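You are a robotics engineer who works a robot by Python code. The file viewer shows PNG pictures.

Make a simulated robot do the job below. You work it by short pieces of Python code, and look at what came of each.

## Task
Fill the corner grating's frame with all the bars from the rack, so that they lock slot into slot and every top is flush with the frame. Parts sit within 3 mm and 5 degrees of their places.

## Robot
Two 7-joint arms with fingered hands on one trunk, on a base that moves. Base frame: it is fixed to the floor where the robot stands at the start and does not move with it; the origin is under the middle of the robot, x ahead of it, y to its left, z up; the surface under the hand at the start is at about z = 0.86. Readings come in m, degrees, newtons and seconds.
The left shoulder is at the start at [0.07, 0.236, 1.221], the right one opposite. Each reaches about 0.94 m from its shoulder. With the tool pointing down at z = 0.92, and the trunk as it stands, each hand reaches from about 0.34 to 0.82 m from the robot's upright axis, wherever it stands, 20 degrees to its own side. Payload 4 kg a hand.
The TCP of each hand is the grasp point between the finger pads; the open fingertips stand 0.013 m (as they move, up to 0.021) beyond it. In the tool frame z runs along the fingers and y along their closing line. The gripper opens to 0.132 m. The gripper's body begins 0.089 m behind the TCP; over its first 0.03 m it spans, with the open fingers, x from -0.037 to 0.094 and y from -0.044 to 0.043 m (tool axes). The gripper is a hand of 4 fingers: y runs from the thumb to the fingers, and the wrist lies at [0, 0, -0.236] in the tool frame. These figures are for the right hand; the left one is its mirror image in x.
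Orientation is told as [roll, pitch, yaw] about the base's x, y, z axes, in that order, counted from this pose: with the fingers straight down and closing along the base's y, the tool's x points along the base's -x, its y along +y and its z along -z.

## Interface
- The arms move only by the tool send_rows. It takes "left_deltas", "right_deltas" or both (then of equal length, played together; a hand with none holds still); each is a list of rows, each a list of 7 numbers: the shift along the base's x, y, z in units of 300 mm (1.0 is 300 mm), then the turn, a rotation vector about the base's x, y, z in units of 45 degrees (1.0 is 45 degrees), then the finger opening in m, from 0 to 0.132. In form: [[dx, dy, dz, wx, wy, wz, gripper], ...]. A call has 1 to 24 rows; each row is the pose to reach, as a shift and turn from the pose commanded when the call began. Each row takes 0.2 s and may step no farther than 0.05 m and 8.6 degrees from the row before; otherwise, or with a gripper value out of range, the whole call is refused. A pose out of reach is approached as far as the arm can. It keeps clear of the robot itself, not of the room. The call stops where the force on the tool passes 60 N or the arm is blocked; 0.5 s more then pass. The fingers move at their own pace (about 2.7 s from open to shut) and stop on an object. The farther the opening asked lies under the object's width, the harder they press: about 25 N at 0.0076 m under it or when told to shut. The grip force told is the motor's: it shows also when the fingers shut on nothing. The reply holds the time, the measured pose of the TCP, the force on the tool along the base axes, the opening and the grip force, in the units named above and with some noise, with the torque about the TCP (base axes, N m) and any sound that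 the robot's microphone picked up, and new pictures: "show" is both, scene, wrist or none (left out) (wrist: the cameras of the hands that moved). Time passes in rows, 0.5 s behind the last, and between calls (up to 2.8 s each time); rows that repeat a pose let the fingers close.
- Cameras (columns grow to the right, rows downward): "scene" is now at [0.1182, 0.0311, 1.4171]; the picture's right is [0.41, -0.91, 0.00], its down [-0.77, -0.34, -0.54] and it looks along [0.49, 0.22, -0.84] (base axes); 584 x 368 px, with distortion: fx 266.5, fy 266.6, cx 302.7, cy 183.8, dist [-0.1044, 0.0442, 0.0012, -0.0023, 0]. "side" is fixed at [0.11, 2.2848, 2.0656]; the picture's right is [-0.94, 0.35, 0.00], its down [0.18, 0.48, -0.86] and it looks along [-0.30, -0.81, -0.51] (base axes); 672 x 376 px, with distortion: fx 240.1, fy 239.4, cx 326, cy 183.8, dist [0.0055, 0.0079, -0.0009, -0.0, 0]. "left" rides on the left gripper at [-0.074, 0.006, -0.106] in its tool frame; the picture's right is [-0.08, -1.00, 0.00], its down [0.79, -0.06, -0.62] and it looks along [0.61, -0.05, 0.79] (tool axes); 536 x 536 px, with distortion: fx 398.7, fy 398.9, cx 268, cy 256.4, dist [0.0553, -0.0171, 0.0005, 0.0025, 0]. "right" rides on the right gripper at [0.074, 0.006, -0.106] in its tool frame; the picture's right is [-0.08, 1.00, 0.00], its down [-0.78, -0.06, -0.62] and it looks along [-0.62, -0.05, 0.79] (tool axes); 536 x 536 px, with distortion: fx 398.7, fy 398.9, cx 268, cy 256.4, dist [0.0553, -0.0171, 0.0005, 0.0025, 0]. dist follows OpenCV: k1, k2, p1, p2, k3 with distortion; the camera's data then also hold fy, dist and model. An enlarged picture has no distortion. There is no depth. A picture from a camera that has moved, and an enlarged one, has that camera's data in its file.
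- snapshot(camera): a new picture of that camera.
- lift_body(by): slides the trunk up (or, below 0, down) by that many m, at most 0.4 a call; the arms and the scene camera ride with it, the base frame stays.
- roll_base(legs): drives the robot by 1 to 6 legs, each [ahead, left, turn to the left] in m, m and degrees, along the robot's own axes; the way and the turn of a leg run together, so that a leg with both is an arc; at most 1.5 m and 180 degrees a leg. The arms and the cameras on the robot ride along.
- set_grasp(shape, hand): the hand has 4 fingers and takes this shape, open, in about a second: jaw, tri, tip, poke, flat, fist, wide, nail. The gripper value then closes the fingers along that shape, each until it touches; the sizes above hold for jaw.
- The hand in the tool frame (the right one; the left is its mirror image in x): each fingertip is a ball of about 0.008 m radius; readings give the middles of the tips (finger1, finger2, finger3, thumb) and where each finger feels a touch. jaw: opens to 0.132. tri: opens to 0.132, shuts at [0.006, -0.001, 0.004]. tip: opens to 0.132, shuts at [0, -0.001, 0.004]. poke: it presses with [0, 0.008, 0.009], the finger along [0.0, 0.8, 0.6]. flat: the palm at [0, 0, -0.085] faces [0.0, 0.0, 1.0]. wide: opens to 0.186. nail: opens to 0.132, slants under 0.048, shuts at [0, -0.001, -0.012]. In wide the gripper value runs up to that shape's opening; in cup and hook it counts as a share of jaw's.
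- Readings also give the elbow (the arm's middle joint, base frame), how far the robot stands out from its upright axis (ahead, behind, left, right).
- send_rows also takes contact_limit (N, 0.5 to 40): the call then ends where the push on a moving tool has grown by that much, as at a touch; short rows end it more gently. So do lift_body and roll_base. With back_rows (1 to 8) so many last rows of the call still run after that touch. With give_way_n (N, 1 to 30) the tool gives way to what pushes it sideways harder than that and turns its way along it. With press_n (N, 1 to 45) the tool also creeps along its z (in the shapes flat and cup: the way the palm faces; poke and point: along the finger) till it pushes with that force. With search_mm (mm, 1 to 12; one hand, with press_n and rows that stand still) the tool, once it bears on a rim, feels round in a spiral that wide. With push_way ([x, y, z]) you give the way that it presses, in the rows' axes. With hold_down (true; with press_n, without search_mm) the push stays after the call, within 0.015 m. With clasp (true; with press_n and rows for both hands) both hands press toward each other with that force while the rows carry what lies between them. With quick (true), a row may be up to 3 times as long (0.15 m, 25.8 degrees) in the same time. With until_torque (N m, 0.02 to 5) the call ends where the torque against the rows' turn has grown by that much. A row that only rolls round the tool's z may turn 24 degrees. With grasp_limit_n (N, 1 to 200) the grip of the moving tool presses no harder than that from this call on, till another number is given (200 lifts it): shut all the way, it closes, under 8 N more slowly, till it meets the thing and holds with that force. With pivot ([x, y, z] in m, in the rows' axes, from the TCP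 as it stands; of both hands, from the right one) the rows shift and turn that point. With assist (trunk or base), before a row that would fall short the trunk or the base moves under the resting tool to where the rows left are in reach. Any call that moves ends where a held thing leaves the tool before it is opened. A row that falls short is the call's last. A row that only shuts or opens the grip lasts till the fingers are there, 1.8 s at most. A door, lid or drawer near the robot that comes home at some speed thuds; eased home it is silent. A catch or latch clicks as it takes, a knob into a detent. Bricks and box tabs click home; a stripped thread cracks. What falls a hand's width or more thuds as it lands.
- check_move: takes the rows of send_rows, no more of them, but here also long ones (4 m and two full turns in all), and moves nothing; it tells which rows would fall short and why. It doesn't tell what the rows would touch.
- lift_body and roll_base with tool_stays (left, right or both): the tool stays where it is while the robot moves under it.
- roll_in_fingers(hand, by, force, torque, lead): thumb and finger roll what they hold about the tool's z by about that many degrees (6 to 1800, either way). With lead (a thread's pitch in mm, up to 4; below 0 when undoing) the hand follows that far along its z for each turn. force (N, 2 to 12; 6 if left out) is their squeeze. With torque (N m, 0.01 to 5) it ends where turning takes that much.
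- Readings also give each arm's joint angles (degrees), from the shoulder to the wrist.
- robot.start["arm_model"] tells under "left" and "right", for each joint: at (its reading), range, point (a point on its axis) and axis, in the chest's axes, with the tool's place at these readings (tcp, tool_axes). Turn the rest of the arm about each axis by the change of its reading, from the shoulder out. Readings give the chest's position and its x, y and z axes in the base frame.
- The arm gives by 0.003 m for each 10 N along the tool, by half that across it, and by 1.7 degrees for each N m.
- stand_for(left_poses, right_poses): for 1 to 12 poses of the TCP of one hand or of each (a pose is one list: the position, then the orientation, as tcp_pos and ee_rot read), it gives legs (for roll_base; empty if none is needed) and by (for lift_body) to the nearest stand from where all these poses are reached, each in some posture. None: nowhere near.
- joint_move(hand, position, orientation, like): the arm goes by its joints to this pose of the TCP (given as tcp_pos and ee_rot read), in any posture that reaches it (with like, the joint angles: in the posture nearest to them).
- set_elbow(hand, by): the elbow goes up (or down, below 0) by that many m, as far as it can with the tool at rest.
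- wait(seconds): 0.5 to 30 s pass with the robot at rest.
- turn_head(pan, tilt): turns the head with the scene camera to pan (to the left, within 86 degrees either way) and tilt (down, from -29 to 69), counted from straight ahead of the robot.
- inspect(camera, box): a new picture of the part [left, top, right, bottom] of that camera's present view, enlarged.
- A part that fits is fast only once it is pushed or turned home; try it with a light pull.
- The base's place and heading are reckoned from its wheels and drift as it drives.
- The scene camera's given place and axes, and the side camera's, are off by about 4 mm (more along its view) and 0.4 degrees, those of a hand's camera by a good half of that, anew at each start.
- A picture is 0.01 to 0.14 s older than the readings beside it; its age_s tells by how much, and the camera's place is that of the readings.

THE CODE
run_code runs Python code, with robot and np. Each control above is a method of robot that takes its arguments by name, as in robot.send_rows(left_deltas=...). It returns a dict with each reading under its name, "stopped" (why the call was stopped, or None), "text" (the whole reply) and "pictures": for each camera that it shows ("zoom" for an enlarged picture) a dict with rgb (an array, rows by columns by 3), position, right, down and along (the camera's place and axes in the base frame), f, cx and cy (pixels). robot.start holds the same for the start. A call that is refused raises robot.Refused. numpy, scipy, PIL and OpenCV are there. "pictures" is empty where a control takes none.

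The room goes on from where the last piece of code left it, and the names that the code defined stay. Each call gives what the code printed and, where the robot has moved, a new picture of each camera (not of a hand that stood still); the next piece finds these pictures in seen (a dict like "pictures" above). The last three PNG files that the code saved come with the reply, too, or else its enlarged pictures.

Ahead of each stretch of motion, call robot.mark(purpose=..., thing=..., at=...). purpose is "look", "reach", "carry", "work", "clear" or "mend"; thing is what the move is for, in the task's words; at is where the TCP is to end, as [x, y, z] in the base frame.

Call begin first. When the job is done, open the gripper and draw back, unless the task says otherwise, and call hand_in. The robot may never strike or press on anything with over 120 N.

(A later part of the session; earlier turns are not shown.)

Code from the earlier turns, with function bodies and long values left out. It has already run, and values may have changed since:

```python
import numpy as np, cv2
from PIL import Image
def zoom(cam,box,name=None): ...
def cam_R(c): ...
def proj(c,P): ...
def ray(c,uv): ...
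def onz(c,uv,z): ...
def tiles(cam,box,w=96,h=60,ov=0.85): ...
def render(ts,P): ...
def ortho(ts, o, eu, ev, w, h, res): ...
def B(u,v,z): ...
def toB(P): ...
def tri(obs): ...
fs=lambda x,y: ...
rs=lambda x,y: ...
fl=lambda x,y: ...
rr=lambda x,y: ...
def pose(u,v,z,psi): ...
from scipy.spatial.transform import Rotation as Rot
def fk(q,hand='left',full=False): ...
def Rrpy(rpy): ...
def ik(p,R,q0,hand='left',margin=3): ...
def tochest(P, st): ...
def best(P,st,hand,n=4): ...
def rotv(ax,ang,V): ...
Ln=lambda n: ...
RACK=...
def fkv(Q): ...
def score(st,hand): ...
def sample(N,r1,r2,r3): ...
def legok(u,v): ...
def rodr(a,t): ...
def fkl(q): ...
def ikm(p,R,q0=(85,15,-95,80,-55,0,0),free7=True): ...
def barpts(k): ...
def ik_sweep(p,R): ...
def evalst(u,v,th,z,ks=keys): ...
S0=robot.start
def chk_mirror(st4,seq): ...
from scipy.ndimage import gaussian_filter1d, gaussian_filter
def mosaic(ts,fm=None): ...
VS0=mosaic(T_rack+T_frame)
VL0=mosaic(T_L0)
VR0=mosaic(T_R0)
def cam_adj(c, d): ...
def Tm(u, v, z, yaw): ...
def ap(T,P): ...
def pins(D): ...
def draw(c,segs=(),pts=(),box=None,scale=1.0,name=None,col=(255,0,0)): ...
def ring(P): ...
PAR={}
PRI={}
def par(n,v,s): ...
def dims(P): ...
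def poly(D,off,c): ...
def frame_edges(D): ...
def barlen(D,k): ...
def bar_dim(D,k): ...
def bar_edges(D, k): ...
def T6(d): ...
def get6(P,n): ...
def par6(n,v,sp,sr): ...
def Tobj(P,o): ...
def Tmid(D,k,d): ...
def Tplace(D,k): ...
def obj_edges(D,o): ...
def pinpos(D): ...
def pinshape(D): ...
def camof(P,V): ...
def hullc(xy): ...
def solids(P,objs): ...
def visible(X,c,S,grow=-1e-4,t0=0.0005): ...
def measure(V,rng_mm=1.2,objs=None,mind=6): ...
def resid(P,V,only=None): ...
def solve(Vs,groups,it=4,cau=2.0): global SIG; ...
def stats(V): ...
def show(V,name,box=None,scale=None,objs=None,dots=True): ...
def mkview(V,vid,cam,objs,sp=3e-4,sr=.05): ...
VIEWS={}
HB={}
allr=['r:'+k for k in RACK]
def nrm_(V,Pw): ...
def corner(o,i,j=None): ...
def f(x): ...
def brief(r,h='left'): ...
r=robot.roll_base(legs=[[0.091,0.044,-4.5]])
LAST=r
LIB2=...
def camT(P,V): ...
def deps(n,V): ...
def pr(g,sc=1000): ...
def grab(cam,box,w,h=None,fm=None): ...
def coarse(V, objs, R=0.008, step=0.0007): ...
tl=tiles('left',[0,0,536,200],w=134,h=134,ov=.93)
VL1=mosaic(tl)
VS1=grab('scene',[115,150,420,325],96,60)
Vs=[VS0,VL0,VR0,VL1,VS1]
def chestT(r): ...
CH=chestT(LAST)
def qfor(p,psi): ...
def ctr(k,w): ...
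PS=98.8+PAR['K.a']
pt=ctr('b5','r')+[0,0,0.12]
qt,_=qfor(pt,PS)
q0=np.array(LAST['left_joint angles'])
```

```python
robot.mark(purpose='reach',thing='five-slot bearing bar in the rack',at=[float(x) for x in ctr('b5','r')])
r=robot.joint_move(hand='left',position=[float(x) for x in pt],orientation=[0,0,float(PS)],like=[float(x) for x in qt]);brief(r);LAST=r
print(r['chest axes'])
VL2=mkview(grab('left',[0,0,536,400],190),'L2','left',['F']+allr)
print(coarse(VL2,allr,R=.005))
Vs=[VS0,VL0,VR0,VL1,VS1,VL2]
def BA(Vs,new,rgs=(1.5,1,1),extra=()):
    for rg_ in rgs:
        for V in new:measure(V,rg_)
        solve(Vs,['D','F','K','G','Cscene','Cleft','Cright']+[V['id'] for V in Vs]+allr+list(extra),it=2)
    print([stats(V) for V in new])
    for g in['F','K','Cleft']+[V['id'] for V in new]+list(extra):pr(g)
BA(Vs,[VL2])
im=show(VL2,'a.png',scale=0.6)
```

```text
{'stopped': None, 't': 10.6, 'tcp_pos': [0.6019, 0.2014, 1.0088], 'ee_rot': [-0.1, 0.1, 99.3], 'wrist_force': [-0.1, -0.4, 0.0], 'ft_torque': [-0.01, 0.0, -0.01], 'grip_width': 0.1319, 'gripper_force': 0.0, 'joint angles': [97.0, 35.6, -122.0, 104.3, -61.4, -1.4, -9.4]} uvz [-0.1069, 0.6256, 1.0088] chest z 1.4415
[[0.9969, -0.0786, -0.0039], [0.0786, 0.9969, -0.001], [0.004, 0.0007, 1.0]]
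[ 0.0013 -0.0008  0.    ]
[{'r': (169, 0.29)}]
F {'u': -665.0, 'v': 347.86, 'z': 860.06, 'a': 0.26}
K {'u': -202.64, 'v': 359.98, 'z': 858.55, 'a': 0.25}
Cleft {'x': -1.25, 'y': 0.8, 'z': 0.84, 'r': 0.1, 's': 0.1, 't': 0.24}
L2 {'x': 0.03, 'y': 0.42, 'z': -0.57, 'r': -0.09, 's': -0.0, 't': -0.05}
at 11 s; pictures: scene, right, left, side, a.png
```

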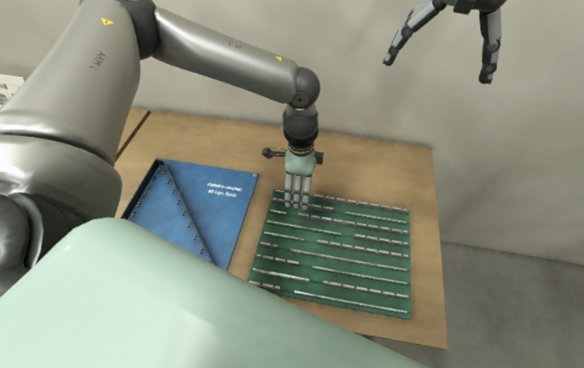

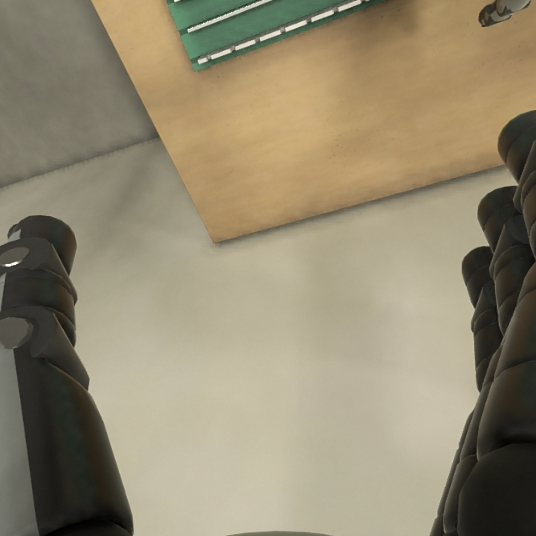

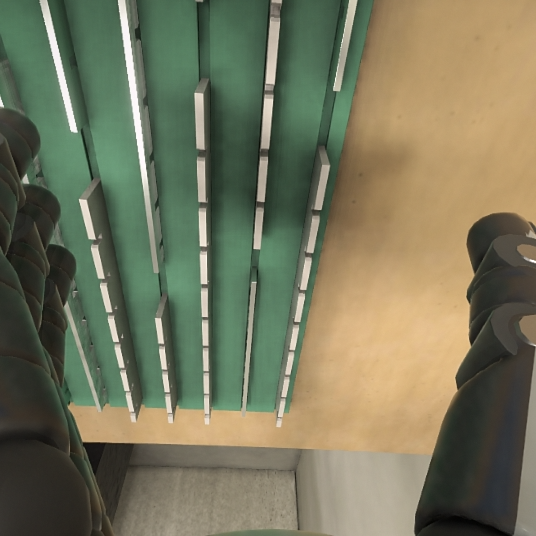

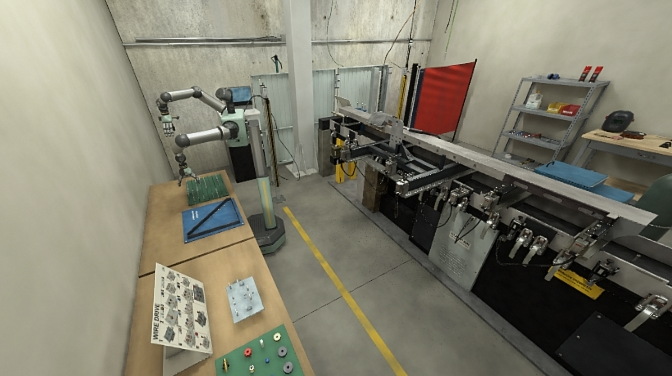

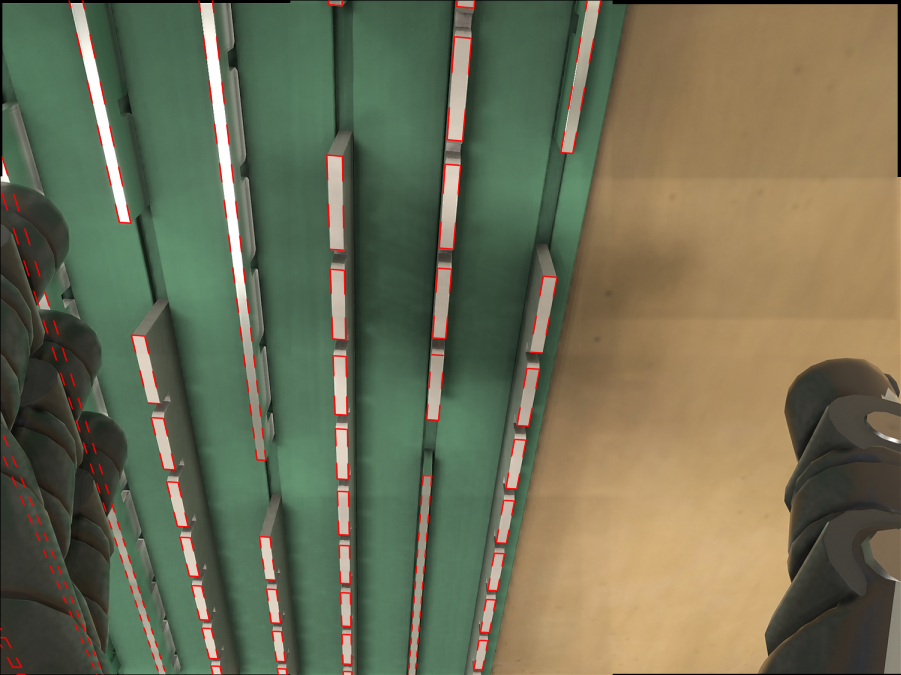

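```python
LIB3=r'''
def toolT(r,h='left'):
    T=np.eye(4);T[:3,:3]=Rrpy(r[h+'_ee_rot']);T[:3,3]=r[h+'_tcp_pos'];return T
def mkT(p,psi):
    T=np.eye(4);T[:3,:3]=Rrpy([0,0,psi]);T[:3,3]=p;return T
def ss(t,a_=0,b_=1):
    t=np.clip((np.asarray(t,float)-a_)/(b_-a_),0,1);return t*t*(3-2*t)
def trap(t,a_=0,b_=1,k=.25):
    t=np.clip((np.asarray(t,float)-a_)/(b_-a_),0,1);v=1/(1-k)
    return np.where(t<k,v*t*t/(2*k),np.where(t>1-k,1-v*(1-t)**2/(2*k),v*(t-k/2)))
def rows_of(T0,Ts,gs):
    return [[float(x) for x in np.r_[(T[:3,3]-T0[:3,3])/.3,np.degrees(Rot.from_matrix(T[:3,:3]@T0[:3,:3].T).as_rotvec())/45,g]] for T,g in zip(Ts,np.broadcast_to(gs,len(Ts)))]
def line(T0,T1,n,prof=ss):
    rv=Rot.from_matrix(T1[:3,:3]@T0[:3,:3].T).as_rotvec();o=[]
    for s in prof(np.arange(1,n+1)/n):
        T=np.eye(4);T[:3,:3]=Rot.from_rotvec(rv*s).as_matrix()@T0[:3,:3];T[:3,3]=T0[:3,3]+s*(T1[:3,3]-T0[:3,3]);o.append(T)
    return o
def play(Ts,gs,quiet=False,**kw):
    """Ts: commanded poses; CMD is the pose last commanded."""
    global CMD,LAST
    gs=np.broadcast_to(gs,len(Ts));nc=int(np.ceil(len(Ts)/24));cuts=np.linspace(0,len(Ts),nc+1).astype(int)
    for i,j in zip(cuts[:-1],cuts[1:]):
        r=robot.send_rows(left_deltas=rows_of(CMD,Ts[i:j],gs[i:j]),**kw);LAST=r;CMD=Ts[j-1].copy()
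        if r['stopped']:print('STOPPED',r['stopped']);CMD=toolT(r);break
    if not quiet:brief(r)
    return r
def err():
    T=toolT(LAST);print('meas-cmd mm',(toB(T[:3,3]-CMD[:3,3])*1000).round(2),'deg',np.degrees(toB(Rot.from_matrix(T[:3,:3]@CMD[:3,:3].T).as_rotvec())).round(2))
'''
exec(LIB3);open('lib.py','a').write(LIB3)
PS=98.8+PAR['K.a'];CMD=mkT(pt,99.09)
c5_=ctr('b5','r');T1=mkT(c5_+[0,0,0.032],PS);n=12
Ts=line(CMD,T1,n)
rrows=[[float(-0.08*s/.3),float(-0.28*s/.3),0,0,0,0,0.132] for s in ss(np.arange(1,n+1)/n)]
r=play(Ts,0.018,right_deltas=rrows);err();print(r['left_fingertips'])
VL3=mkview(grab('left',[0,0,536,400],190),'L3','left',allr)
uv=proj(r['pictures']['scene'] if 'scene' in r['pictures'] else robot.snapshot(camera='scene')['pictures']['scene'],T1[:3,3]);z=zoom('scene',[uv[0]-48,uv[1]-42,uv[0]+48,uv[1]+18],'b.png')
Vs.append(VL3);BA(Vs,[VL3],rgs=(1.5,1))
c=camof(PAR,VL3);tips=ap(toolT(r),np.array(r['left_fingertips']))
segs=[]
for t_ in tips:
    d=t_-c['position'];d/=np.linalg.norm(d);e1=np.cross(d,[0,0,1]);e1/=np.linalg.norm(e1);e2=np.cross(d,e1);segs+=ring([t_+.008*(np.cos(x)*e1+np.sin(x)*e2) for x in np.linspace(0,6.28,24)])
im=draw(c,segs,tips,scale=.6,name='a.png')
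```

```text
{'stopped': None, 't': 14.1, 'tcp_pos': [0.6019, 0.2015, 0.92], 'ee_rot': [-0.1, 0.1, 99.3], 'wrist_force': [0.3, 0.0, -0.3], 'ft_torque': [0.01, 0.0, -0.01], 'grip_width': 0.0186, 'gripper_force': 0.1, 'joint angles': [85.1, 32.5, -122.2, 94.3, -55.3, -6.8, -15.3]} uvz [-0.107, 0.6256, 0.92] chest z 1.4407
{"left joints allow a turn about the tool's z of": [160.0, -200.0], "right joints allow a turn about the tool's z of": [120.0, -220.0]}
meas-cmd mm [-0.79 -0.69 -0.56] deg [ 0.1  -0.1   0.25]
[[-0.0231, 0.0163, 0.0054], [0.0, 0.0161, 0.0051], [0.0233, 0.0153, 0.005], [-0.0005, -0.0187, 0.0037]]
[{'r': (48, 0.6)}]
F {'u': -665.15, 'v': 347.99, 'z': 860.05, 'a': 0.26}
K {'u': -202.79, 'v': 360.17, 'z': 858.54, 'a': 0.26}
Cleft {'x': -1.41, 'y': 0.7, 'z': 0.72, 'r': 0.1, 's': 0.1, 't': 0.23}
L3 {'x': -0.32, 'y': 0.03, 'z': -0.03, 'r': -0.01, 's': -0.02, 't': 0.0}
at 14 s; pictures: scene, right, left, side, b.png, a.png
```

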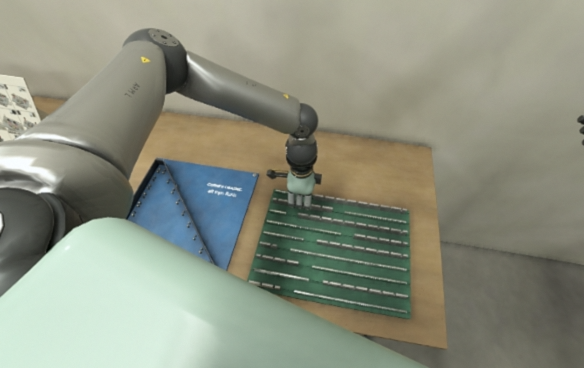

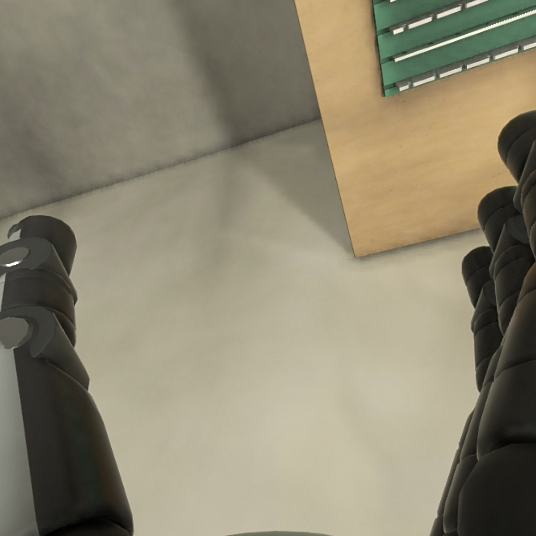

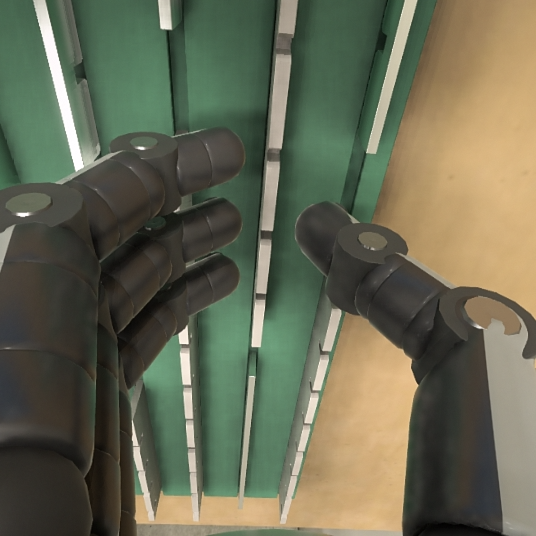

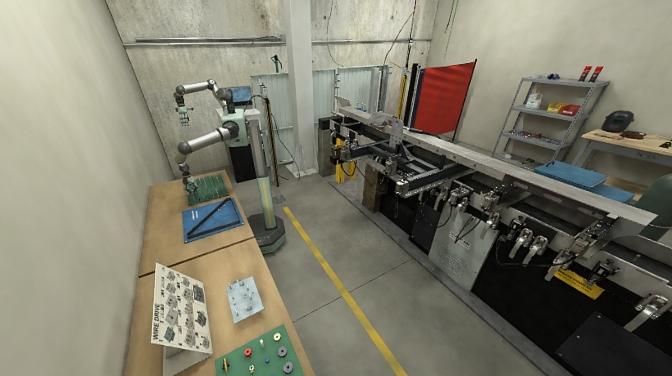

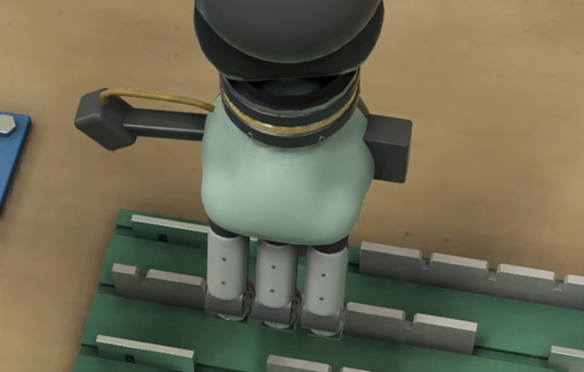

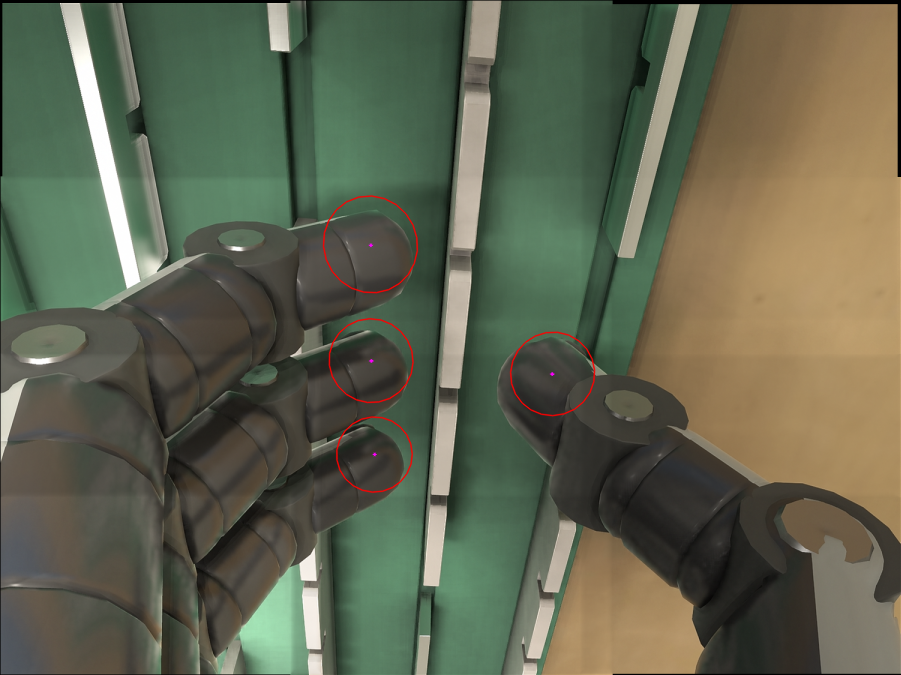

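```python
Tt=toolT(LAST);Ti=np.linalg.inv(Tt)
def onx(c,px,x):
    o=ap(Ti,c['position']);d=ray(c,[px])[0]@Tt[:3,:3];return o+d*(x-o[0])/d[0]
for n,px,x in [('f distal',(241,240),-.033),('f mid',(48,345),-.034),('f2 distal',(259,375),-.010),('t distal',(629,405),-.010),('t mid',(812,527),-.011)]:
    print(n,(onx(c,np.array(px)/.6,x)*1000).round(1))
def side(c,Tt,x,y0=.075,z0=-.06,w=.15,h=.085,res=.00015):
    I,J=np.meshgrid(np.arange(int(w/res)),np.arange(int(h/res)));P=np.stack([0*I+x,y0-I*res,z0+J*res],-1);im=render([c],ap(Tt,P))
    for y in np.arange(-.07,.071,.01): im[::3,int((y0-y)/res)%im.shape[1]]=(255,255,0) if abs(y)>1e-6 else (255,0,0)
    for z in np.arange(-.05,.021,.01): im[int((z-z0)/res),::3]=(255,255,0) if abs(z)>1e-6 else (255,0,0)
    return im
im=np.hstack([side(c,Tt,-.032)[:,:500],side(c,Tt,-.009)[:,500:]]);Image.fromarray(np.clip(im*1.5,0,255).astype(np.uint8)).save('a.png')
sd=robot.snapshot(camera='side')['pictures']['side'];uv=proj(sd,Tt[:3,3]);z=zoom('side',[uv[0]-56,uv[1]-45,uv[0]+56,uv[1]+18]);Image.fromarray(cv2.resize(z['rgb'][100:376,200:470],None,fx=2,fy=2,interpolation=cv2.INTER_CUBIC)).save('b.png')
```

```text
f distal [-33.   31.2 -19.3]
f mid [-34.   42.3 -49.3]
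f2 distal [-10.   31.6 -16.9]
t distal [-10.  -26.7 -18.9]
t mid [-11.  -44.7 -45.1]
at 14 s; pictures: a.png, b.png
```

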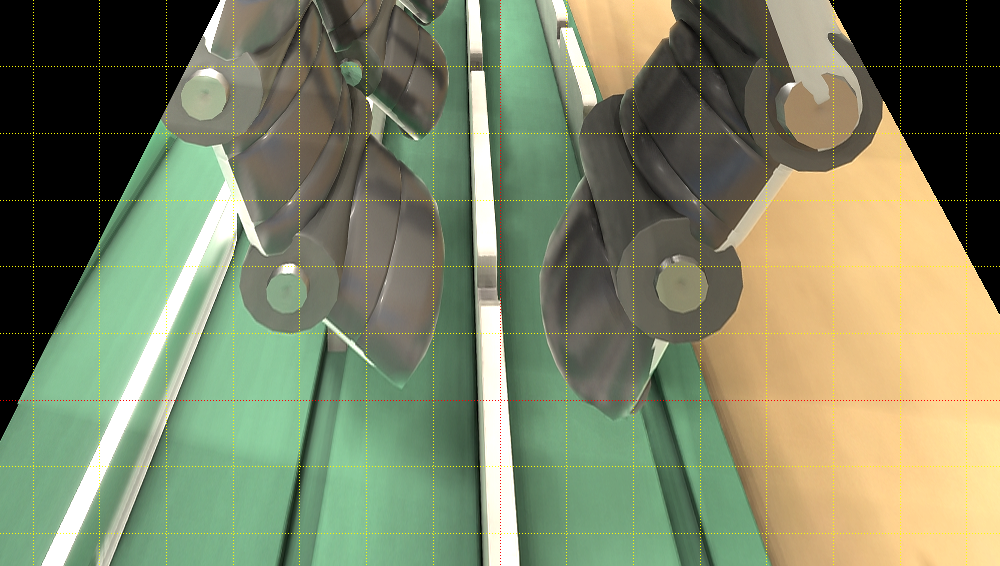

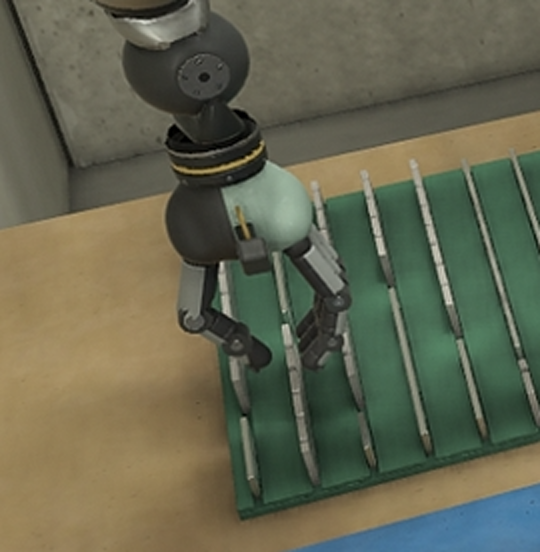

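```python
LIB4=r'''
def gripx(k):
    D=dims(PAR);L=barlen(D,k);n=int(k[1]);sl=D['le']+D['p']*np.arange(n);c=np.r_[sl-.0065,sl+.0065];return c[np.argmin(np.abs(c-L/2))]
def grasp_T(k,psi_off=0,x=None,depth=.002,yc=-.0011):
    T=Tobj(PAR,'r:'+k);G=mkT(ap(T,[gripx(k) if x is None else x,0,-depth]),98.8+PAR['K.a']+psi_off);G[:3,3]-=G[:3,1]*yc;return G
def comp(Tg,Tm_=None,gain=1.):
    """command that should bring the measured pose to Tg"""
    M=toolT(LAST) if Tm_ is None else Tm_;T=Tg.copy();T[:3,3]-=gain*(M[:3,3]-CMD[:3,3])
    T[:3,:3]=Rot.from_rotvec(-gain*Rot.from_matrix(M[:3,:3]@CMD[:3,:3].T).as_rotvec()).as_matrix()@Tg[:3,:3];return T
def viewtool(V):
    """tool pose that the fitted view implies"""
    T=np.eye(4);T[:3,:3]=cam_R(V).T;T[:3,3]=V['position'];X=T6(get6(PAR,'Cleft'))
    return camT(PAR,V)@np.linalg.inv(TC@X)
'''
exec(LIB4);open('lib.py','a').write(LIB4)
def camraw(V):
    T=np.eye(4);T[:3,:3]=cam_R(V).T;T[:3,3]=V['position'];return T
TC=np.linalg.inv(toolT(LAST))@camraw(VL3);print(TC.round(4))
TC0=np.linalg.inv(toolT(S0))@camraw(VL0);print(TC0.round(4))
TC[:3,3]=(TC[:3,3]+TC0[:3,3])/2;TC[:3,:3]=Rot.from_matrix([TC[:3,:3],TC0[:3,:3]]).mean().as_matrix()
Tg=grasp_T('b5');Tc=comp(Tg,viewtool(VL3))
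Ts=line(CMD,Tc,6);r=play(Ts+[Tc]*2,[0.018]*6+[0.0]*2,contact_limit=8);err();print(r['left_fingertips'],(toB(toolT(r)[:3,3]-Tg[:3,3])*1000).round(2))
TGRASP=toolT(r)
```

```text
[[-0.079   0.7841  0.6156 -0.0717]
 [-0.9969 -0.0621 -0.0488  0.0048]
 [-0.     -0.6175  0.7865 -0.1061]
 [ 0.      0.      0.      1.    ]]
[[-7.600e-02  7.846e-01  6.153e-01 -7.600e-02]
 [-9.971e-01 -5.970e-02 -4.700e-02  6.900e-03]
 [-1.000e-04 -6.171e-01  7.869e-01 -1.060e-01]
 [ 0.000e+00  0.000e+00  0.000e+00  1.000e+00]]
{'stopped': None, 't': 17.7, 'tcp_pos': [0.6017, 0.2053, 0.8871], 'ee_rot': [0.1, 0.1, 98.8], 'wrist_force': [-0.1, 1.2, 0.5], 'ft_torque': [0.04, -0.02, -0.02], 'grip_width': 0.0032, 'gripper_force': 25.0, 'joint angles': [81.3, 31.4, -123.1, 90.2, -52.2, -7.7, -18.3]} uvz [-0.1108, 0.626, 0.8871] chest z 1.4406
{'left_mean force': [-0.28, 0.26, -0.04], 'left_touch': [[-0.0226, 0.002, 0.0044], [0.0002, 0.0027, 0.0045], [0.0227, 0.0024, 0.0039], [0.0002, -0.0026, 0.0032]], 'right_mean force': [0.16, -0.13, -0.12], "left joints allow a turn about the tool's z of": [160.0, -210.0]}
meas-cmd mm [0.23 0.75 0.11] deg [-0.02 -0.23  0.06]
[[-0.0227, 0.0088, 0.0043], [-0.0004, 0.0079, 0.0052], [0.023, 0.0077, 0.0049], [-0.0004, -0.009, 0.0015]] [-1.23  0.6   0.55]
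at 18 s; pictures: scene, left, side
```

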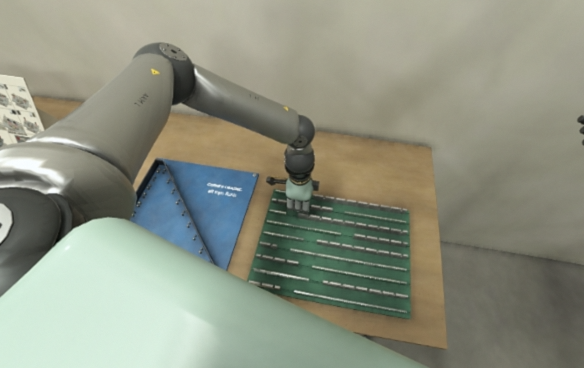

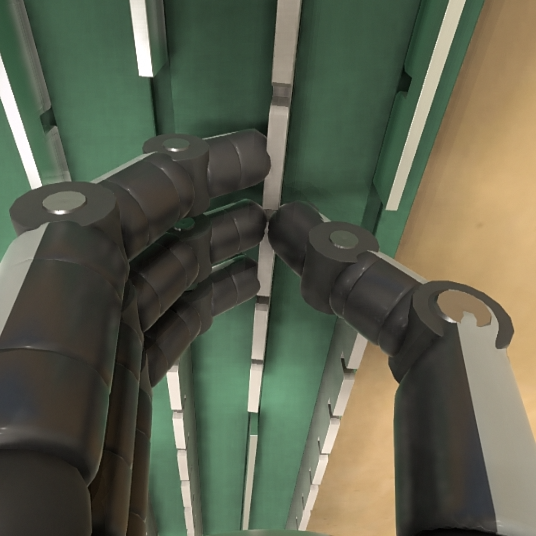

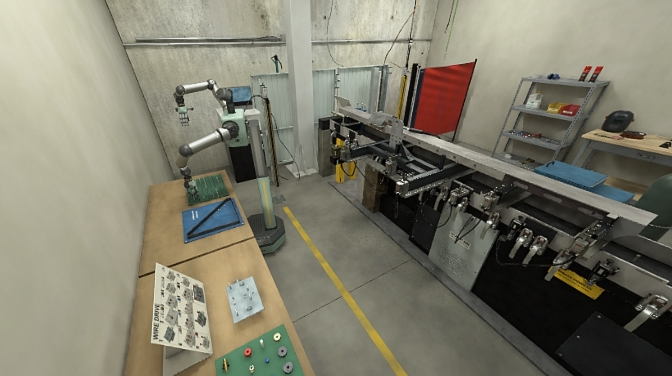

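```python
def rdT(p,e): return toolT({'left_tcp_pos':p,'left_ee_rot':e})
TCn=TC.copy();TCn[:3,3]=[-.074,.006,-.106]
VL4=mkview(grab('left',[0,0,536,460],190),'L4','left',allr)
for V,T in((VL0,toolT(S0)),(VL1,rdT([0.4696,0.4178,1.3731],[-0.3,0.5,-4.5])),(VL2,rdT([0.6019,0.2014,1.0088],[-0.1,0.1,99.3])),(VL3,rdT([0.6019,0.2015,0.92],[-0.1,0.1,99.3])),(VL4,toolT(LAST)),(seen['left'],toolT(LAST))):
    X=np.linalg.inv(T)@camraw(V);print((X[:3,3]*1000).round(1),np.degrees(Rot.from_matrix(X[:3,:3]@TC[:3,:3].T).as_rotvec()).round(2),'base diff',((camraw(V)-T@TCn)[:3,3]*1000).round(1))
print(toB(CMD[:3,3]),toB(Tg[:3,3]))
print(LAST['text'])
```

```text
[ -76.     6.9 -106. ] [ 0.   -0.02  0.09] base diff [2.  0.9 0. ]
[ -72.3    5.  -107.6] [-0.05 -0.1  -0.12] base diff [-1.8 -0.9  1.6]
[ -73.8    4.6 -105.2] [ 0.01 -0.03 -0.01] base diff [ 1.4 -0.  -0.8]
[ -71.7    4.8 -106.1] [-0.    0.02 -0.09] base diff [ 1.6 -2.1  0.1]
[ -72.5    7.4 -104.8] [ 0.07 -0.09 -0.01] base diff [-1.1 -1.7 -1.2]
[ -72.5    7.4 -104.8] [ 0.07 -0.09 -0.01] base diff [-1.1 -1.7 -1.2]
[-0.1110597   0.62527353  0.88699305] [-0.1095975   0.6254215   0.88655378]
t: 17.7
left_tcp_pos: [0.6017, 0.2053, 0.8871]
left_ee_rot: [0.1, 0.1, 98.8]
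left_wrist_force: [-0.1, 1.2, 0.5]
left_mean force: [-0.28, 0.26, -0.04]
left_ft_torque: [0.04, -0.02, -0.02]
left_grip_width: 0.0032
left_gripper_force: 25.0
left_shape: jaw
left_fingertips: [[-0.0227, 0.0088, 0.0043], [-0.0004, 0.0079, 0.0052], [0.023, 0.0077, 0.0049], [-0.0004, -0.009, 0.0015]]
left_touch: [[-0.0226, 0.002, 0.0044], [0.0002, 0.0027, 0.0045], [0.0227, 0.0024, 0.0039], [0.0002, -0.0026, 0.0032]]
left_joint angles: [81.3, 31.4, -123.1, 90.2, -52.2, -7.7, -18.3]
left_elbow: [0.4959, 0.4014, 1.3778]
right_tcp_pos: [0.57, -0.2952, 1.3994]
right_ee_rot: [-0.1, 0.1, -4.5]
right_wrist_force: [0.5, 0.9, -0.5]
right_mean force: [0.16, -0.13, -0.12]
right_ft_torque: [0.01, -0.04, 0.0]
right_grip_width: 0.1318
right_gripper_force: 0.1
right_shape: jaw
right_fingertips: [[0.0231, 0.0737, 0.0048], [0.0, 0.0746, 0.0046], [-0.0232, 0.0737, 0.0055], [-0.0003, -0.0748, 0.0038]]
right_joint angles: [155.1, 33.6, -140.9, 99.1, -78.8, 48.0, 46.1]
right_elbow: [0.2794, -0.3861, 1.7]
left joints allow a turn about the tool's z of: [160.0, -210.0]
trunk travel left (down, up): [-0.919, 0.021]
robot x, y, heading: [0.0929, 0.0441, -4.6]
stands out: [0.561, 0.288, 0.478, 0.496]
chest position: [0.099, 0.0396, 1.4406]
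chest axes: [[0.9969, -0.0786, -0.0036], [0.0786, 0.9969, 0.0002], [0.0036, -0.0004, 1.0]]
head pan, tilt: [24.2, 57.0]
at 18 s; pictures: 125_zoom.png, 126_zoom.png, 127_zoom.png
```

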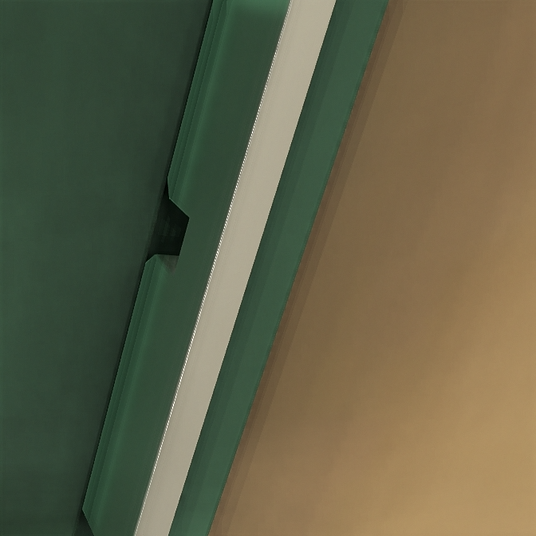

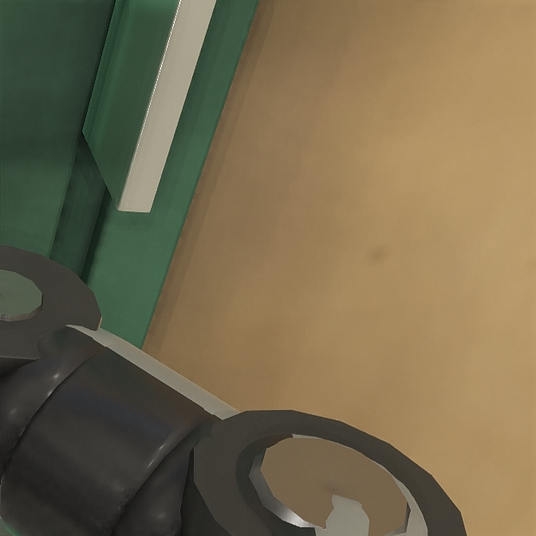

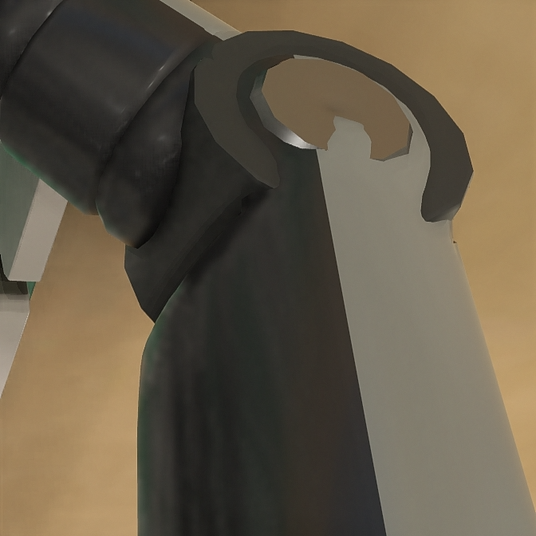

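```python
TOOLR={'L0':toolT(S0),'L1':rdT([0.4696,0.4178,1.3731],[-0.3,0.5,-4.5]),'L2':rdT([0.6019,0.2014,1.0088],[-0.1,0.1,99.3]),'L3':rdT([0.6019,0.2015,0.92],[-0.1,0.1,99.3]),'L4':toolT(LAST)}
TOOLC={'L2':mkT(pt,99.09),'L3':T1,'L4':CMD.copy()}
TC=TCn.copy();GIV={}
def setpose(V,T): V['position']=T[:3,3].copy();V['right'],V['down'],V['along']=T[:3,:3].T.copy()
for k in TOOLR:
    V=VIEWS[k];GIV[k]=camraw(V);old=camT(PAR,V);setpose(V,TOOLR[k]@TC);par6(k,np.zeros(6),.003,.3)
    dd=np.linalg.inv(camT(PAR,V))@old
    for ch,x in zip('xyzrst',np.r_[dd[:3,3],Rot.from_matrix(dd[:3,:3]).as_rotvec()]):PAR[k+'.'+ch]=x
for k in('S0','S1','R0'):
    for ch in 'xyz':PRI[k+'.'+ch]=(0,.0015)
VL4['objs']=[o for o in allr if o!='r:b5'];print(coarse(VL4,VL4['objs'],R=.004,step=.0004))
Vs.append(VL4);BA(Vs,[VL4],rgs=(1.5,1,.8))
for k in('L2','L3','L4'):
    Tv=viewtool(VIEWS[k])
    for nm_,T in(('read',TOOLR[k]),('cmd',TOOLC[k]),('given',GIV[k]@np.linalg.inv(TC))):
        print(k,nm_,(toB((Tv@TC)[:3,3]-(T@TC)[:3,3])*1000).round(2),np.degrees(toB(Rot.from_matrix(Tv[:3,:3]@T[:3,:3].T).as_rotvec())).round(2))
    print({c:round(SIG[k+'.'+c]*(1000 if c in 'xyz' else 57.3),2) for c in 'xyzrst'})
VL4['objs']=allr
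im=show(VL4,'a.png',scale=.55)
```

```text
[ 0.0012 -0.0012  0.    ]
[{'r': (37, 0.35)}]
F {'u': -666.07, 'v': 348.44, 'z': 859.96, 'a': 0.21}
K {'u': -203.84, 'v': 360.1, 'z': 858.49, 'a': 0.21}
Cleft {'x': -1.13, 'y': 0.86, 'z': 0.77, 'r': 0.13, 's': 0.09, 't': 0.18}
L4 {'x': -1.02, 'y': -0.38, 'z': 0.33, 'r': 0.01, 's': 0.07, 't': 0.09}
L2 read [-0.81  1.33 -0.12] [ 0.04 -0.08 -0.03]
L2 cmd [-0.62 -0.25 -0.24] [ 0.14 -0.17  0.18]
L2 given [-1.03 -0.05  0.64] [ 0.03 -0.1  -0.05]
{'x': np.float64(1.48), 'y': np.float64(1.39), 'z': np.float64(1.33), 'r': np.float64(0.12), 's': np.float64(0.12), 't': np.float64(0.12)}
L3 read [1.34 0.66 0.26] [-0.03 -0.04 -0.05]
L3 cmd [ 0.39 -0.54 -0.45] [ 0.07 -0.14  0.2 ]
L3 given [-0.99 -0.59  0.12] [-0.03 -0.02 -0.14]
{'x': np.float64(1.48), 'y': np.float64(1.39), 'z': np.float64(1.33), 'r': np.float64(0.12), 's': np.float64(0.13), 't': np.float64(0.13)}
L4 read [-0.02 -1.03 -0.5 ] [ 0.11  0.02 -0.03]
L4 cmd [-0.21 -0.33 -0.68] [ 0.09 -0.21  0.03]
L4 given [-1.55  0.33  0.68] [ 0.03 -0.07 -0.04]
{'x': np.float64(1.48), 'y': np.float64(1.39), 'z': np.float64(1.33), 'r': np.float64(0.12), 's': np.float64(0.13), 't': np.float64(0.13)}
at 18 s; pictures: a.png
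```

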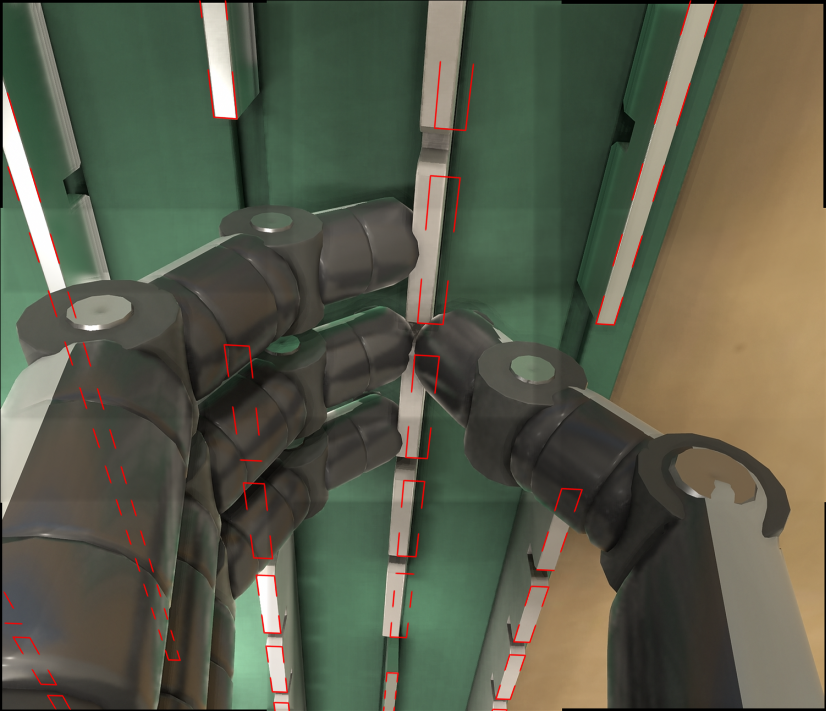

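```python
LIB5=r'''
def bestT():
    T=toolT(LAST);T[:3,3]=.85*CMD[:3,3]+.15*T[:3,3];return T
def handview(vid,objs,box=(0,0,536,536),w=190):
    V=grab('left',list(box),w);V['tool']=bestT();V['cmd']=CMD.copy();V['read']=toolT(LAST);setpose(V,V['tool']@TC);return mkview(V,vid,'left',objs,4e-4,.07)
def bar_edges(D,k):
    n=int(k[1]);L=barlen(D,k);t,h=bar_dim(D,k);t=t/2;E=[];xs=[0.];sl=D['le']+D['p']*np.arange(n)
    if k[0]=='b':
        for s in sl: w=D['sw']/2+D['sc'];xs+=[s-w,s+w]
    xs.append(L)
    for i in range(0,len(xs),2):
        for s in(-t,t):E.append([[xs[i],s,0],[xs[i+1],s,0]])
    for x in xs:E.append([[x,-t,0],[x,t,0]])
    return np.array(E)
def bar_edges_full(D,k):
    n=int(k[1]);L=barlen(D,k);t,h=bar_dim(D,k);t=t/2;E=list(bar_edges(D,k));sl=D['le']+D['p']*np.arange(n)
    for s in(-t,t):
        for x in(0,L):E.append([[x,s,0],[x,s,-h]])
        if k[0]=='b':E.append([[0,s,-h],[L,s,-h]])
        else:
            xs=np.r_[0,np.c_[sl-.0044,sl+.0044].ravel(),L]
            for i in range(0,len(xs),2):E.append([[xs[i],s,-h],[xs[i+1],s,-h]])
    return np.array(E)
def obj_edges(D,o): return frame_edges(D) if o=='F' else (bar_edges_full if o[0]=='h' else bar_edges)(D,o.split(':')[1])
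def inhand(o,Tt):
    """bar frame in the tool frame -> grip point place and angles"""
    X=np.linalg.inv(Tt)@Tobj(PAR,o);s=np.sign(X[0,0]);R=X[:3,:3]@np.diag([s,-s,-1]);k=o.split(':')[1]
    xg=-X[0,3]/X[0,0];p=ap(X,[xg,0,0]);print(o,'grip x %.1f'%(xg*1e3),'top y,z',(p[1:]*1e3).round(2),'roll,pitch,yaw(tool)',np.degrees(Rot.from_matrix(R).as_rotvec()).round(2));return X
'''
exec(LIB5);open('lib.py','a').write(LIB5)
def repose(V,T,sp,sr):
    k=V['id'];old=camT(PAR,V);setpose(V,T@TC);par6(k,np.zeros(6),sp,sr);dd=np.linalg.inv(camT(PAR,V))@old
    for ch,x in zip('xyzrst',np.r_[dd[:3,3],Rot.from_matrix(dd[:3,:3]).as_rotvec()]):PAR[k+'.'+ch]=x
for k in TOOLC:
    T=TOOLR[k].copy();T[:3,3]=.85*TOOLC[k][:3,3]+.15*T[:3,3];VIEWS[k]['tool']=T;repose(VIEWS[k],T,4e-4,.07)
for k in('L0','L1'):repose(VIEWS[k],TOOLR[k],1.2e-3,.07)
BA(Vs,[],rgs=(1,))
XH=np.linalg.inv(viewtool(VL4))@Tobj(PAR,'r:b5');XH[1,3]=0
robot.mark(purpose='carry',thing='five-slot bearing bar',at=[float(x) for x in ctr('b5','p')])
T2=CMD.copy();T2[2,3]+=.048
r=play(line(CMD,T2,6)+[T2]*2,0.0);err();print(r['left_fingertips'])
left=[o for o in allr if o!='r:b5']
HB['h:b5:0']=bestT()@XH;par6('h:b5:0',np.zeros(6),.002,4)
VL5=handview('L5',left+['h:b5:0'])
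sn=robot.snapshot(camera='scene')['pictures']['scene'];uv=proj(sn,T2[:3,3])
VS5=mkview(grab('scene',[uv[0]-48,uv[1]-30,uv[0]+130,uv[1]+80],96,60),'S5','scene',left+['h:b5:0'],.0015,.07)
print(coarse(VS5,left,R=.004,step=.0005))
im=show(VL5,'a.png',scale=.55);im=show(VS5,'b.png',scale=1.6,box=(0,60,600,360))
```

```text
[]
F {'u': -665.57, 'v': 348.13, 'z': 860.08, 'a': 0.22}
K {'u': -203.38, 'v': 359.96, 'z': 858.56, 'a': 0.23}
Cleft {'x': -1.3, 'y': 1.2, 'z': 1.15, 'r': 0.15, 's': 0.11, 't': 0.22}
{'stopped': None, 't': 19.4, 'tcp_pos': [0.6006, 0.2054, 0.9336], 'ee_rot': [0.1, 0.1, 98.8], 'wrist_force': [0.4, 0.7, -1.5], 'ft_torque': [0.03, 0.0, 0.01], 'grip_width': 0.0034, 'gripper_force': 25.2, 'joint angles': [86.2, 34.3, -121.0, 96.6, -57.2, -6.9, -15.5]} uvz [-0.1111, 0.625, 0.9336] chest z 1.4407
{'left_mean force': [0.2, 0.08, -1.73], 'left_touch': [[-0.0227, 0.0021, 0.0037], [-0.0001, 0.0014, 0.0034], [0.0229, 0.0018, 0.0039], [0.0006, -0.0033, 0.0037]], 'right_mean force': [0.54, 0.0, 0.1], "left joints allow a turn about the tool's z of": [160.0, -200.0]}
meas-cmd mm [-0.04 -0.32 -1.39] deg [-0.02 -0.23  0.06]
[[-0.0227, 0.0088, 0.0043], [-0.0004, 0.0079, 0.0052], [0.0241, 0.0059, 0.0041], [-0.0004, -0.009, 0.0015]]
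[0. 0. 0.]
at 19 s; pictures: scene, left, side, a.png, b.png
```

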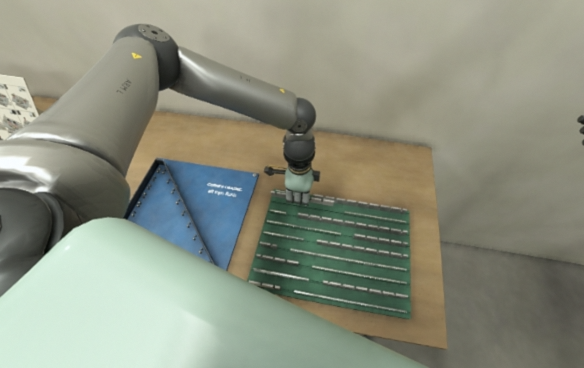

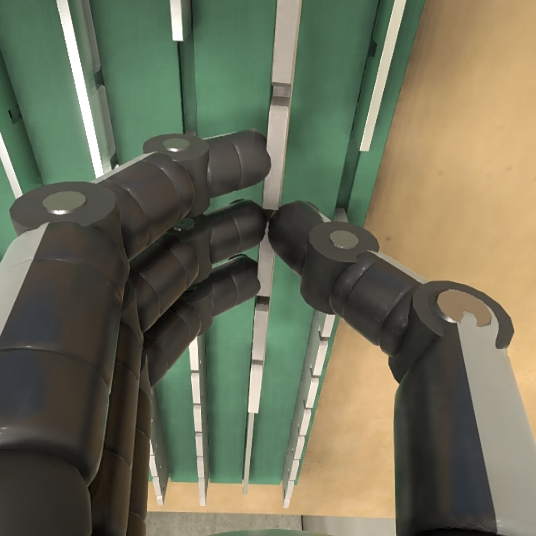

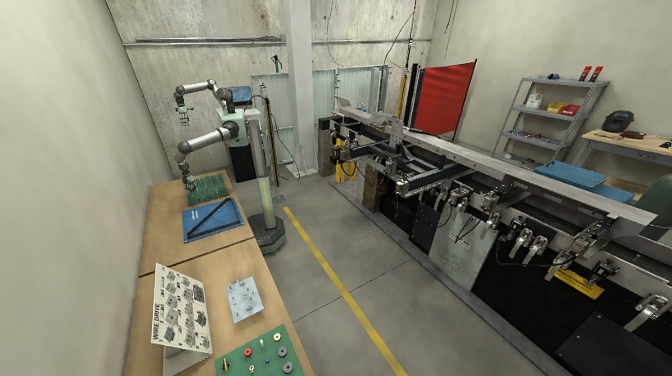

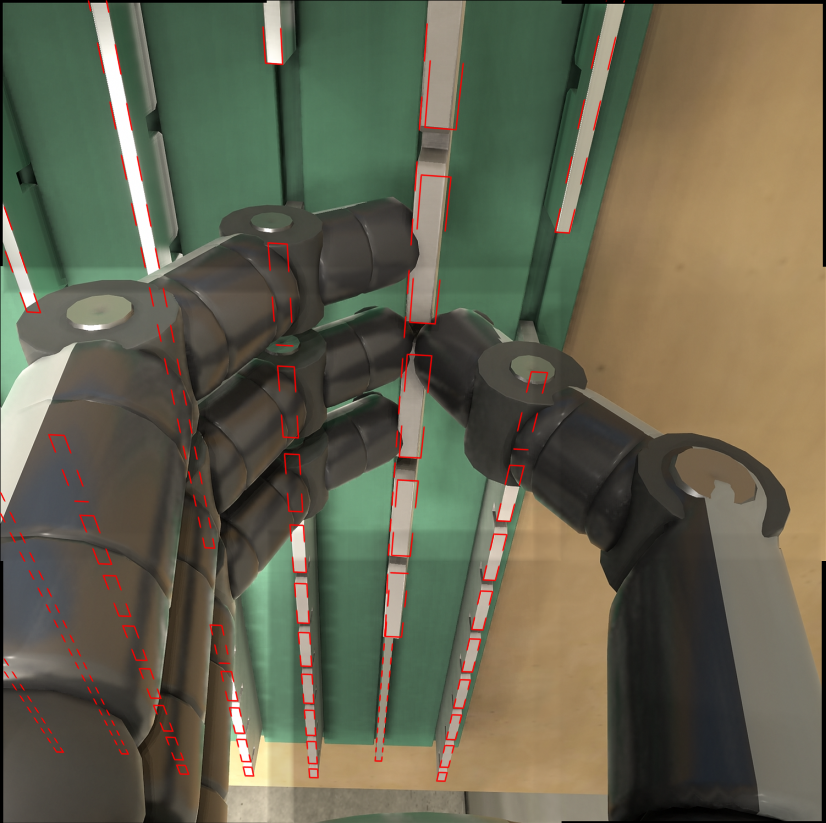

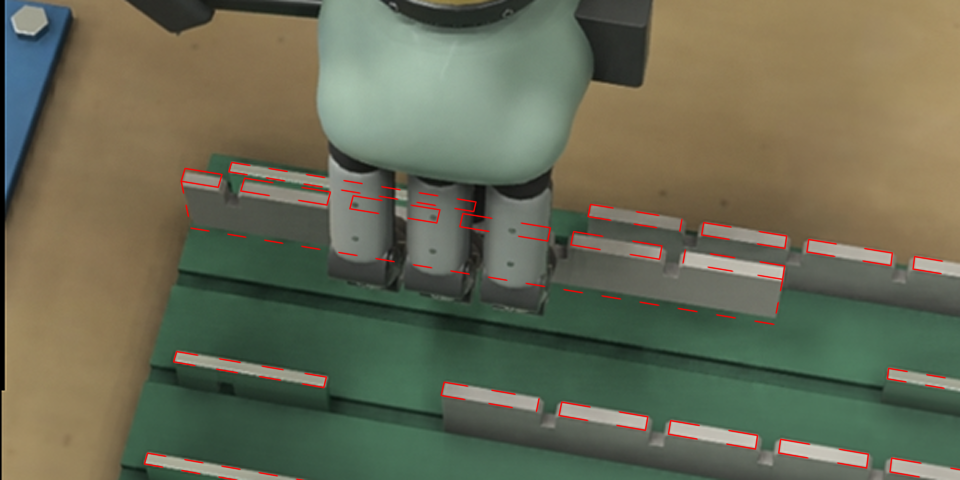

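```python
LIB6=r'''
def handcaps(Tt,tips):
    C=[]
    for i,t in enumerate(np.array(tips)):
        if i<3:d=np.array([t[0],t[1]*.85+.018,-.018]);m_=np.array([t[0],t[1]*.55+.034,-.047]);b=np.array([t[0],.028,-.09]);r=.0105
        else:d=np.array([t[0],t[1]*.85-.012,-.019]);m_=np.array([t[0],t[1]*.55-.035,-.045]);b=np.array([t[0],-.03,-.09]);r=.012
        C+=[(t,t*.5+d*.5,.009),(t*.5+d*.5,d,r),(d,m_,r+.001),(m_,b,r+.002)]
    C+=[(np.array([0,0,-.115]),np.array([0,0,-.3]),.052)]
    return [('cap',ap(Tt,p),ap(Tt,q),r) for p,q,r in C]
_vis0=globals().get('_vis0') or visible
def visible(X,c,S,**kw):
    X=np.atleast_2d(X);v=_vis0(X,c,[s for s in S if not isinstance(s[0],str)],**kw);d=c-X;n=np.linalg.norm(d,axis=1);d=d/n[:,None]
    for s in S:
        if isinstance(s[0],str):
            for t in np.linspace(0,1,max(2,int(np.linalg.norm(s[2]-s[1])/s[3]*2)+1)):
                q=s[1]+t*(s[2]-s[1])-X;l=np.clip((q*d).sum(1),0,n);v&=np.linalg.norm(q-l[:,None]*d,axis=1)>s[3]
    return v
_sol0=globals().get('_sol0') or solids
CAPS={}
def solids(P,objs): return _sol0(P,[o for o in objs if o[:2]!='x:'])+[s for o in objs if o[:2]=='x:' for s in CAPS[o]]
_oe0=obj_edges
def real(V): return [o for o in V['objs'] if o[:2]!='x:']
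_me0=globals().get('_me0') or measure
def measure(V,rng_mm=1.2,objs=None,mind=6): return _me0(V,rng_mm,objs or real(V),mind)
_sh0=globals().get('_sh0') or show
def show(V,name,box=None,scale=None,objs=None): return _sh0(V,name,box,scale,objs or real(V))
def addhand(V,Tt,tips):
    CAPS['x:'+V['id']]=handcaps(Tt,tips)
    if 'x:'+V['id'] not in V['objs']:V['objs'].append('x:'+V['id'])
def strip(V,o,name=None,res=.00012,x0=None,x1=None,z=0,half=.012):
    """picture of the plane of the bar's top, bar running left to right"""
    T=Tobj(PAR,o);L=barlen(dims(PAR),o.split(':')[1]);xs=np.arange(-.01 if x0 is None else x0,L+.01 if x1 is None else x1,res*2);ys=np.arange(-half,half,res)
    Xg,Yg=np.meshgrid(xs,ys);return render([camof(PAR,V)],ap(T,np.stack([Xg,Yg,0*Xg+z],-1)))
'''
exec(LIB6);open('lib.py','a').write(LIB6)
for V in(VL5,VS5):addhand(V,bestT(),LAST['left_fingertips'])
o='h:b5:0';PAR[o+'.r']=0
# try rolls, keep the best fit
res=[]
for r0 in(-6,-4,4,6):
    for ch in 'xyzrst':PAR[o+'.'+ch]=0
    PAR[o+'.r']=np.radians(r0)
    for rg_ in(1.2,.8,.6):
        for V in(VL5,VS5):measure(V,rg_)
        solve([VL5,VS5],['L5','S5',o],it=2)
    res.append((sum((1/(1+(resid(PAR,V,[o])/2)**2)).sum() for V in(VL5,VS5)),get6(PAR,o)));print(r0,res[-1][0],stats(VL5),stats(VS5));X=inhand(o,viewtool(VL5))
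for ch,x in zip('xyzrst',max(res,key=lambda x:x[0])[1]):PAR[o+'.'+ch]=x
pr('L5');pr('S5')
im=show(VL5,None,scale=.9,box=(620,0,940,1220));im2=draw(camof(PAR,VL5),box=(620,0,940,1220),scale=.9);Image.fromarray(np.hstack([im,im2])).save('a.png')
im=show(VS5,'b.png',scale=2,box=(80,130,520,290))
```

```text
-6 33.17726480114537 {'r': (15, 0.56), 'h:b5:0': (16, 0.41)} {'r': (260, 0.35), 'h:b5:0': (22, 0.39)}
h:b5:0 grip x 101.8 top y,z [ 1.26 -1.84] roll,pitch,yaw(tool) [ 5.42  0.31 -0.26]
-4 33.10255515727747 {'r': (15, 0.54), 'h:b5:0': (16, 0.46)} {'r': (260, 0.35), 'h:b5:0': (22, 0.4)}
h:b5:0 grip x 101.8 top y,z [ 1.25 -1.84] roll,pitch,yaw(tool) [ 5.41  0.31 -0.25]
4 32.62209140411633 {'r': (15, 0.54), 'h:b5:0': (16, 0.82)} {'r': (260, 0.36), 'h:b5:0': (22, 0.39)}
h:b5:0 grip x 101.8 top y,z [ 1.23 -1.81] roll,pitch,yaw(tool) [ 5.44  0.36 -0.22]
6 32.631166452488486 {'r': (15, 0.54), 'h:b5:0': (16, 0.81)} {'r': (260, 0.36), 'h:b5:0': (22, 0.39)}
h:b5:0 grip x 101.8 top y,z [ 1.23 -1.81] roll,pitch,yaw(tool) [ 5.44  0.36 -0.22]
L5 {'x': -0.27, 'y': -0.07, 'z': 0.14, 'r': -0.02, 's': 0.01, 't': 0.01}
S5 {'x': -0.17, 'y': 0.9, 'z': -0.22, 'r': 0.06, 's': -0.0, 't': -0.02}
at 19 s; pictures: a.png, b.png
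```

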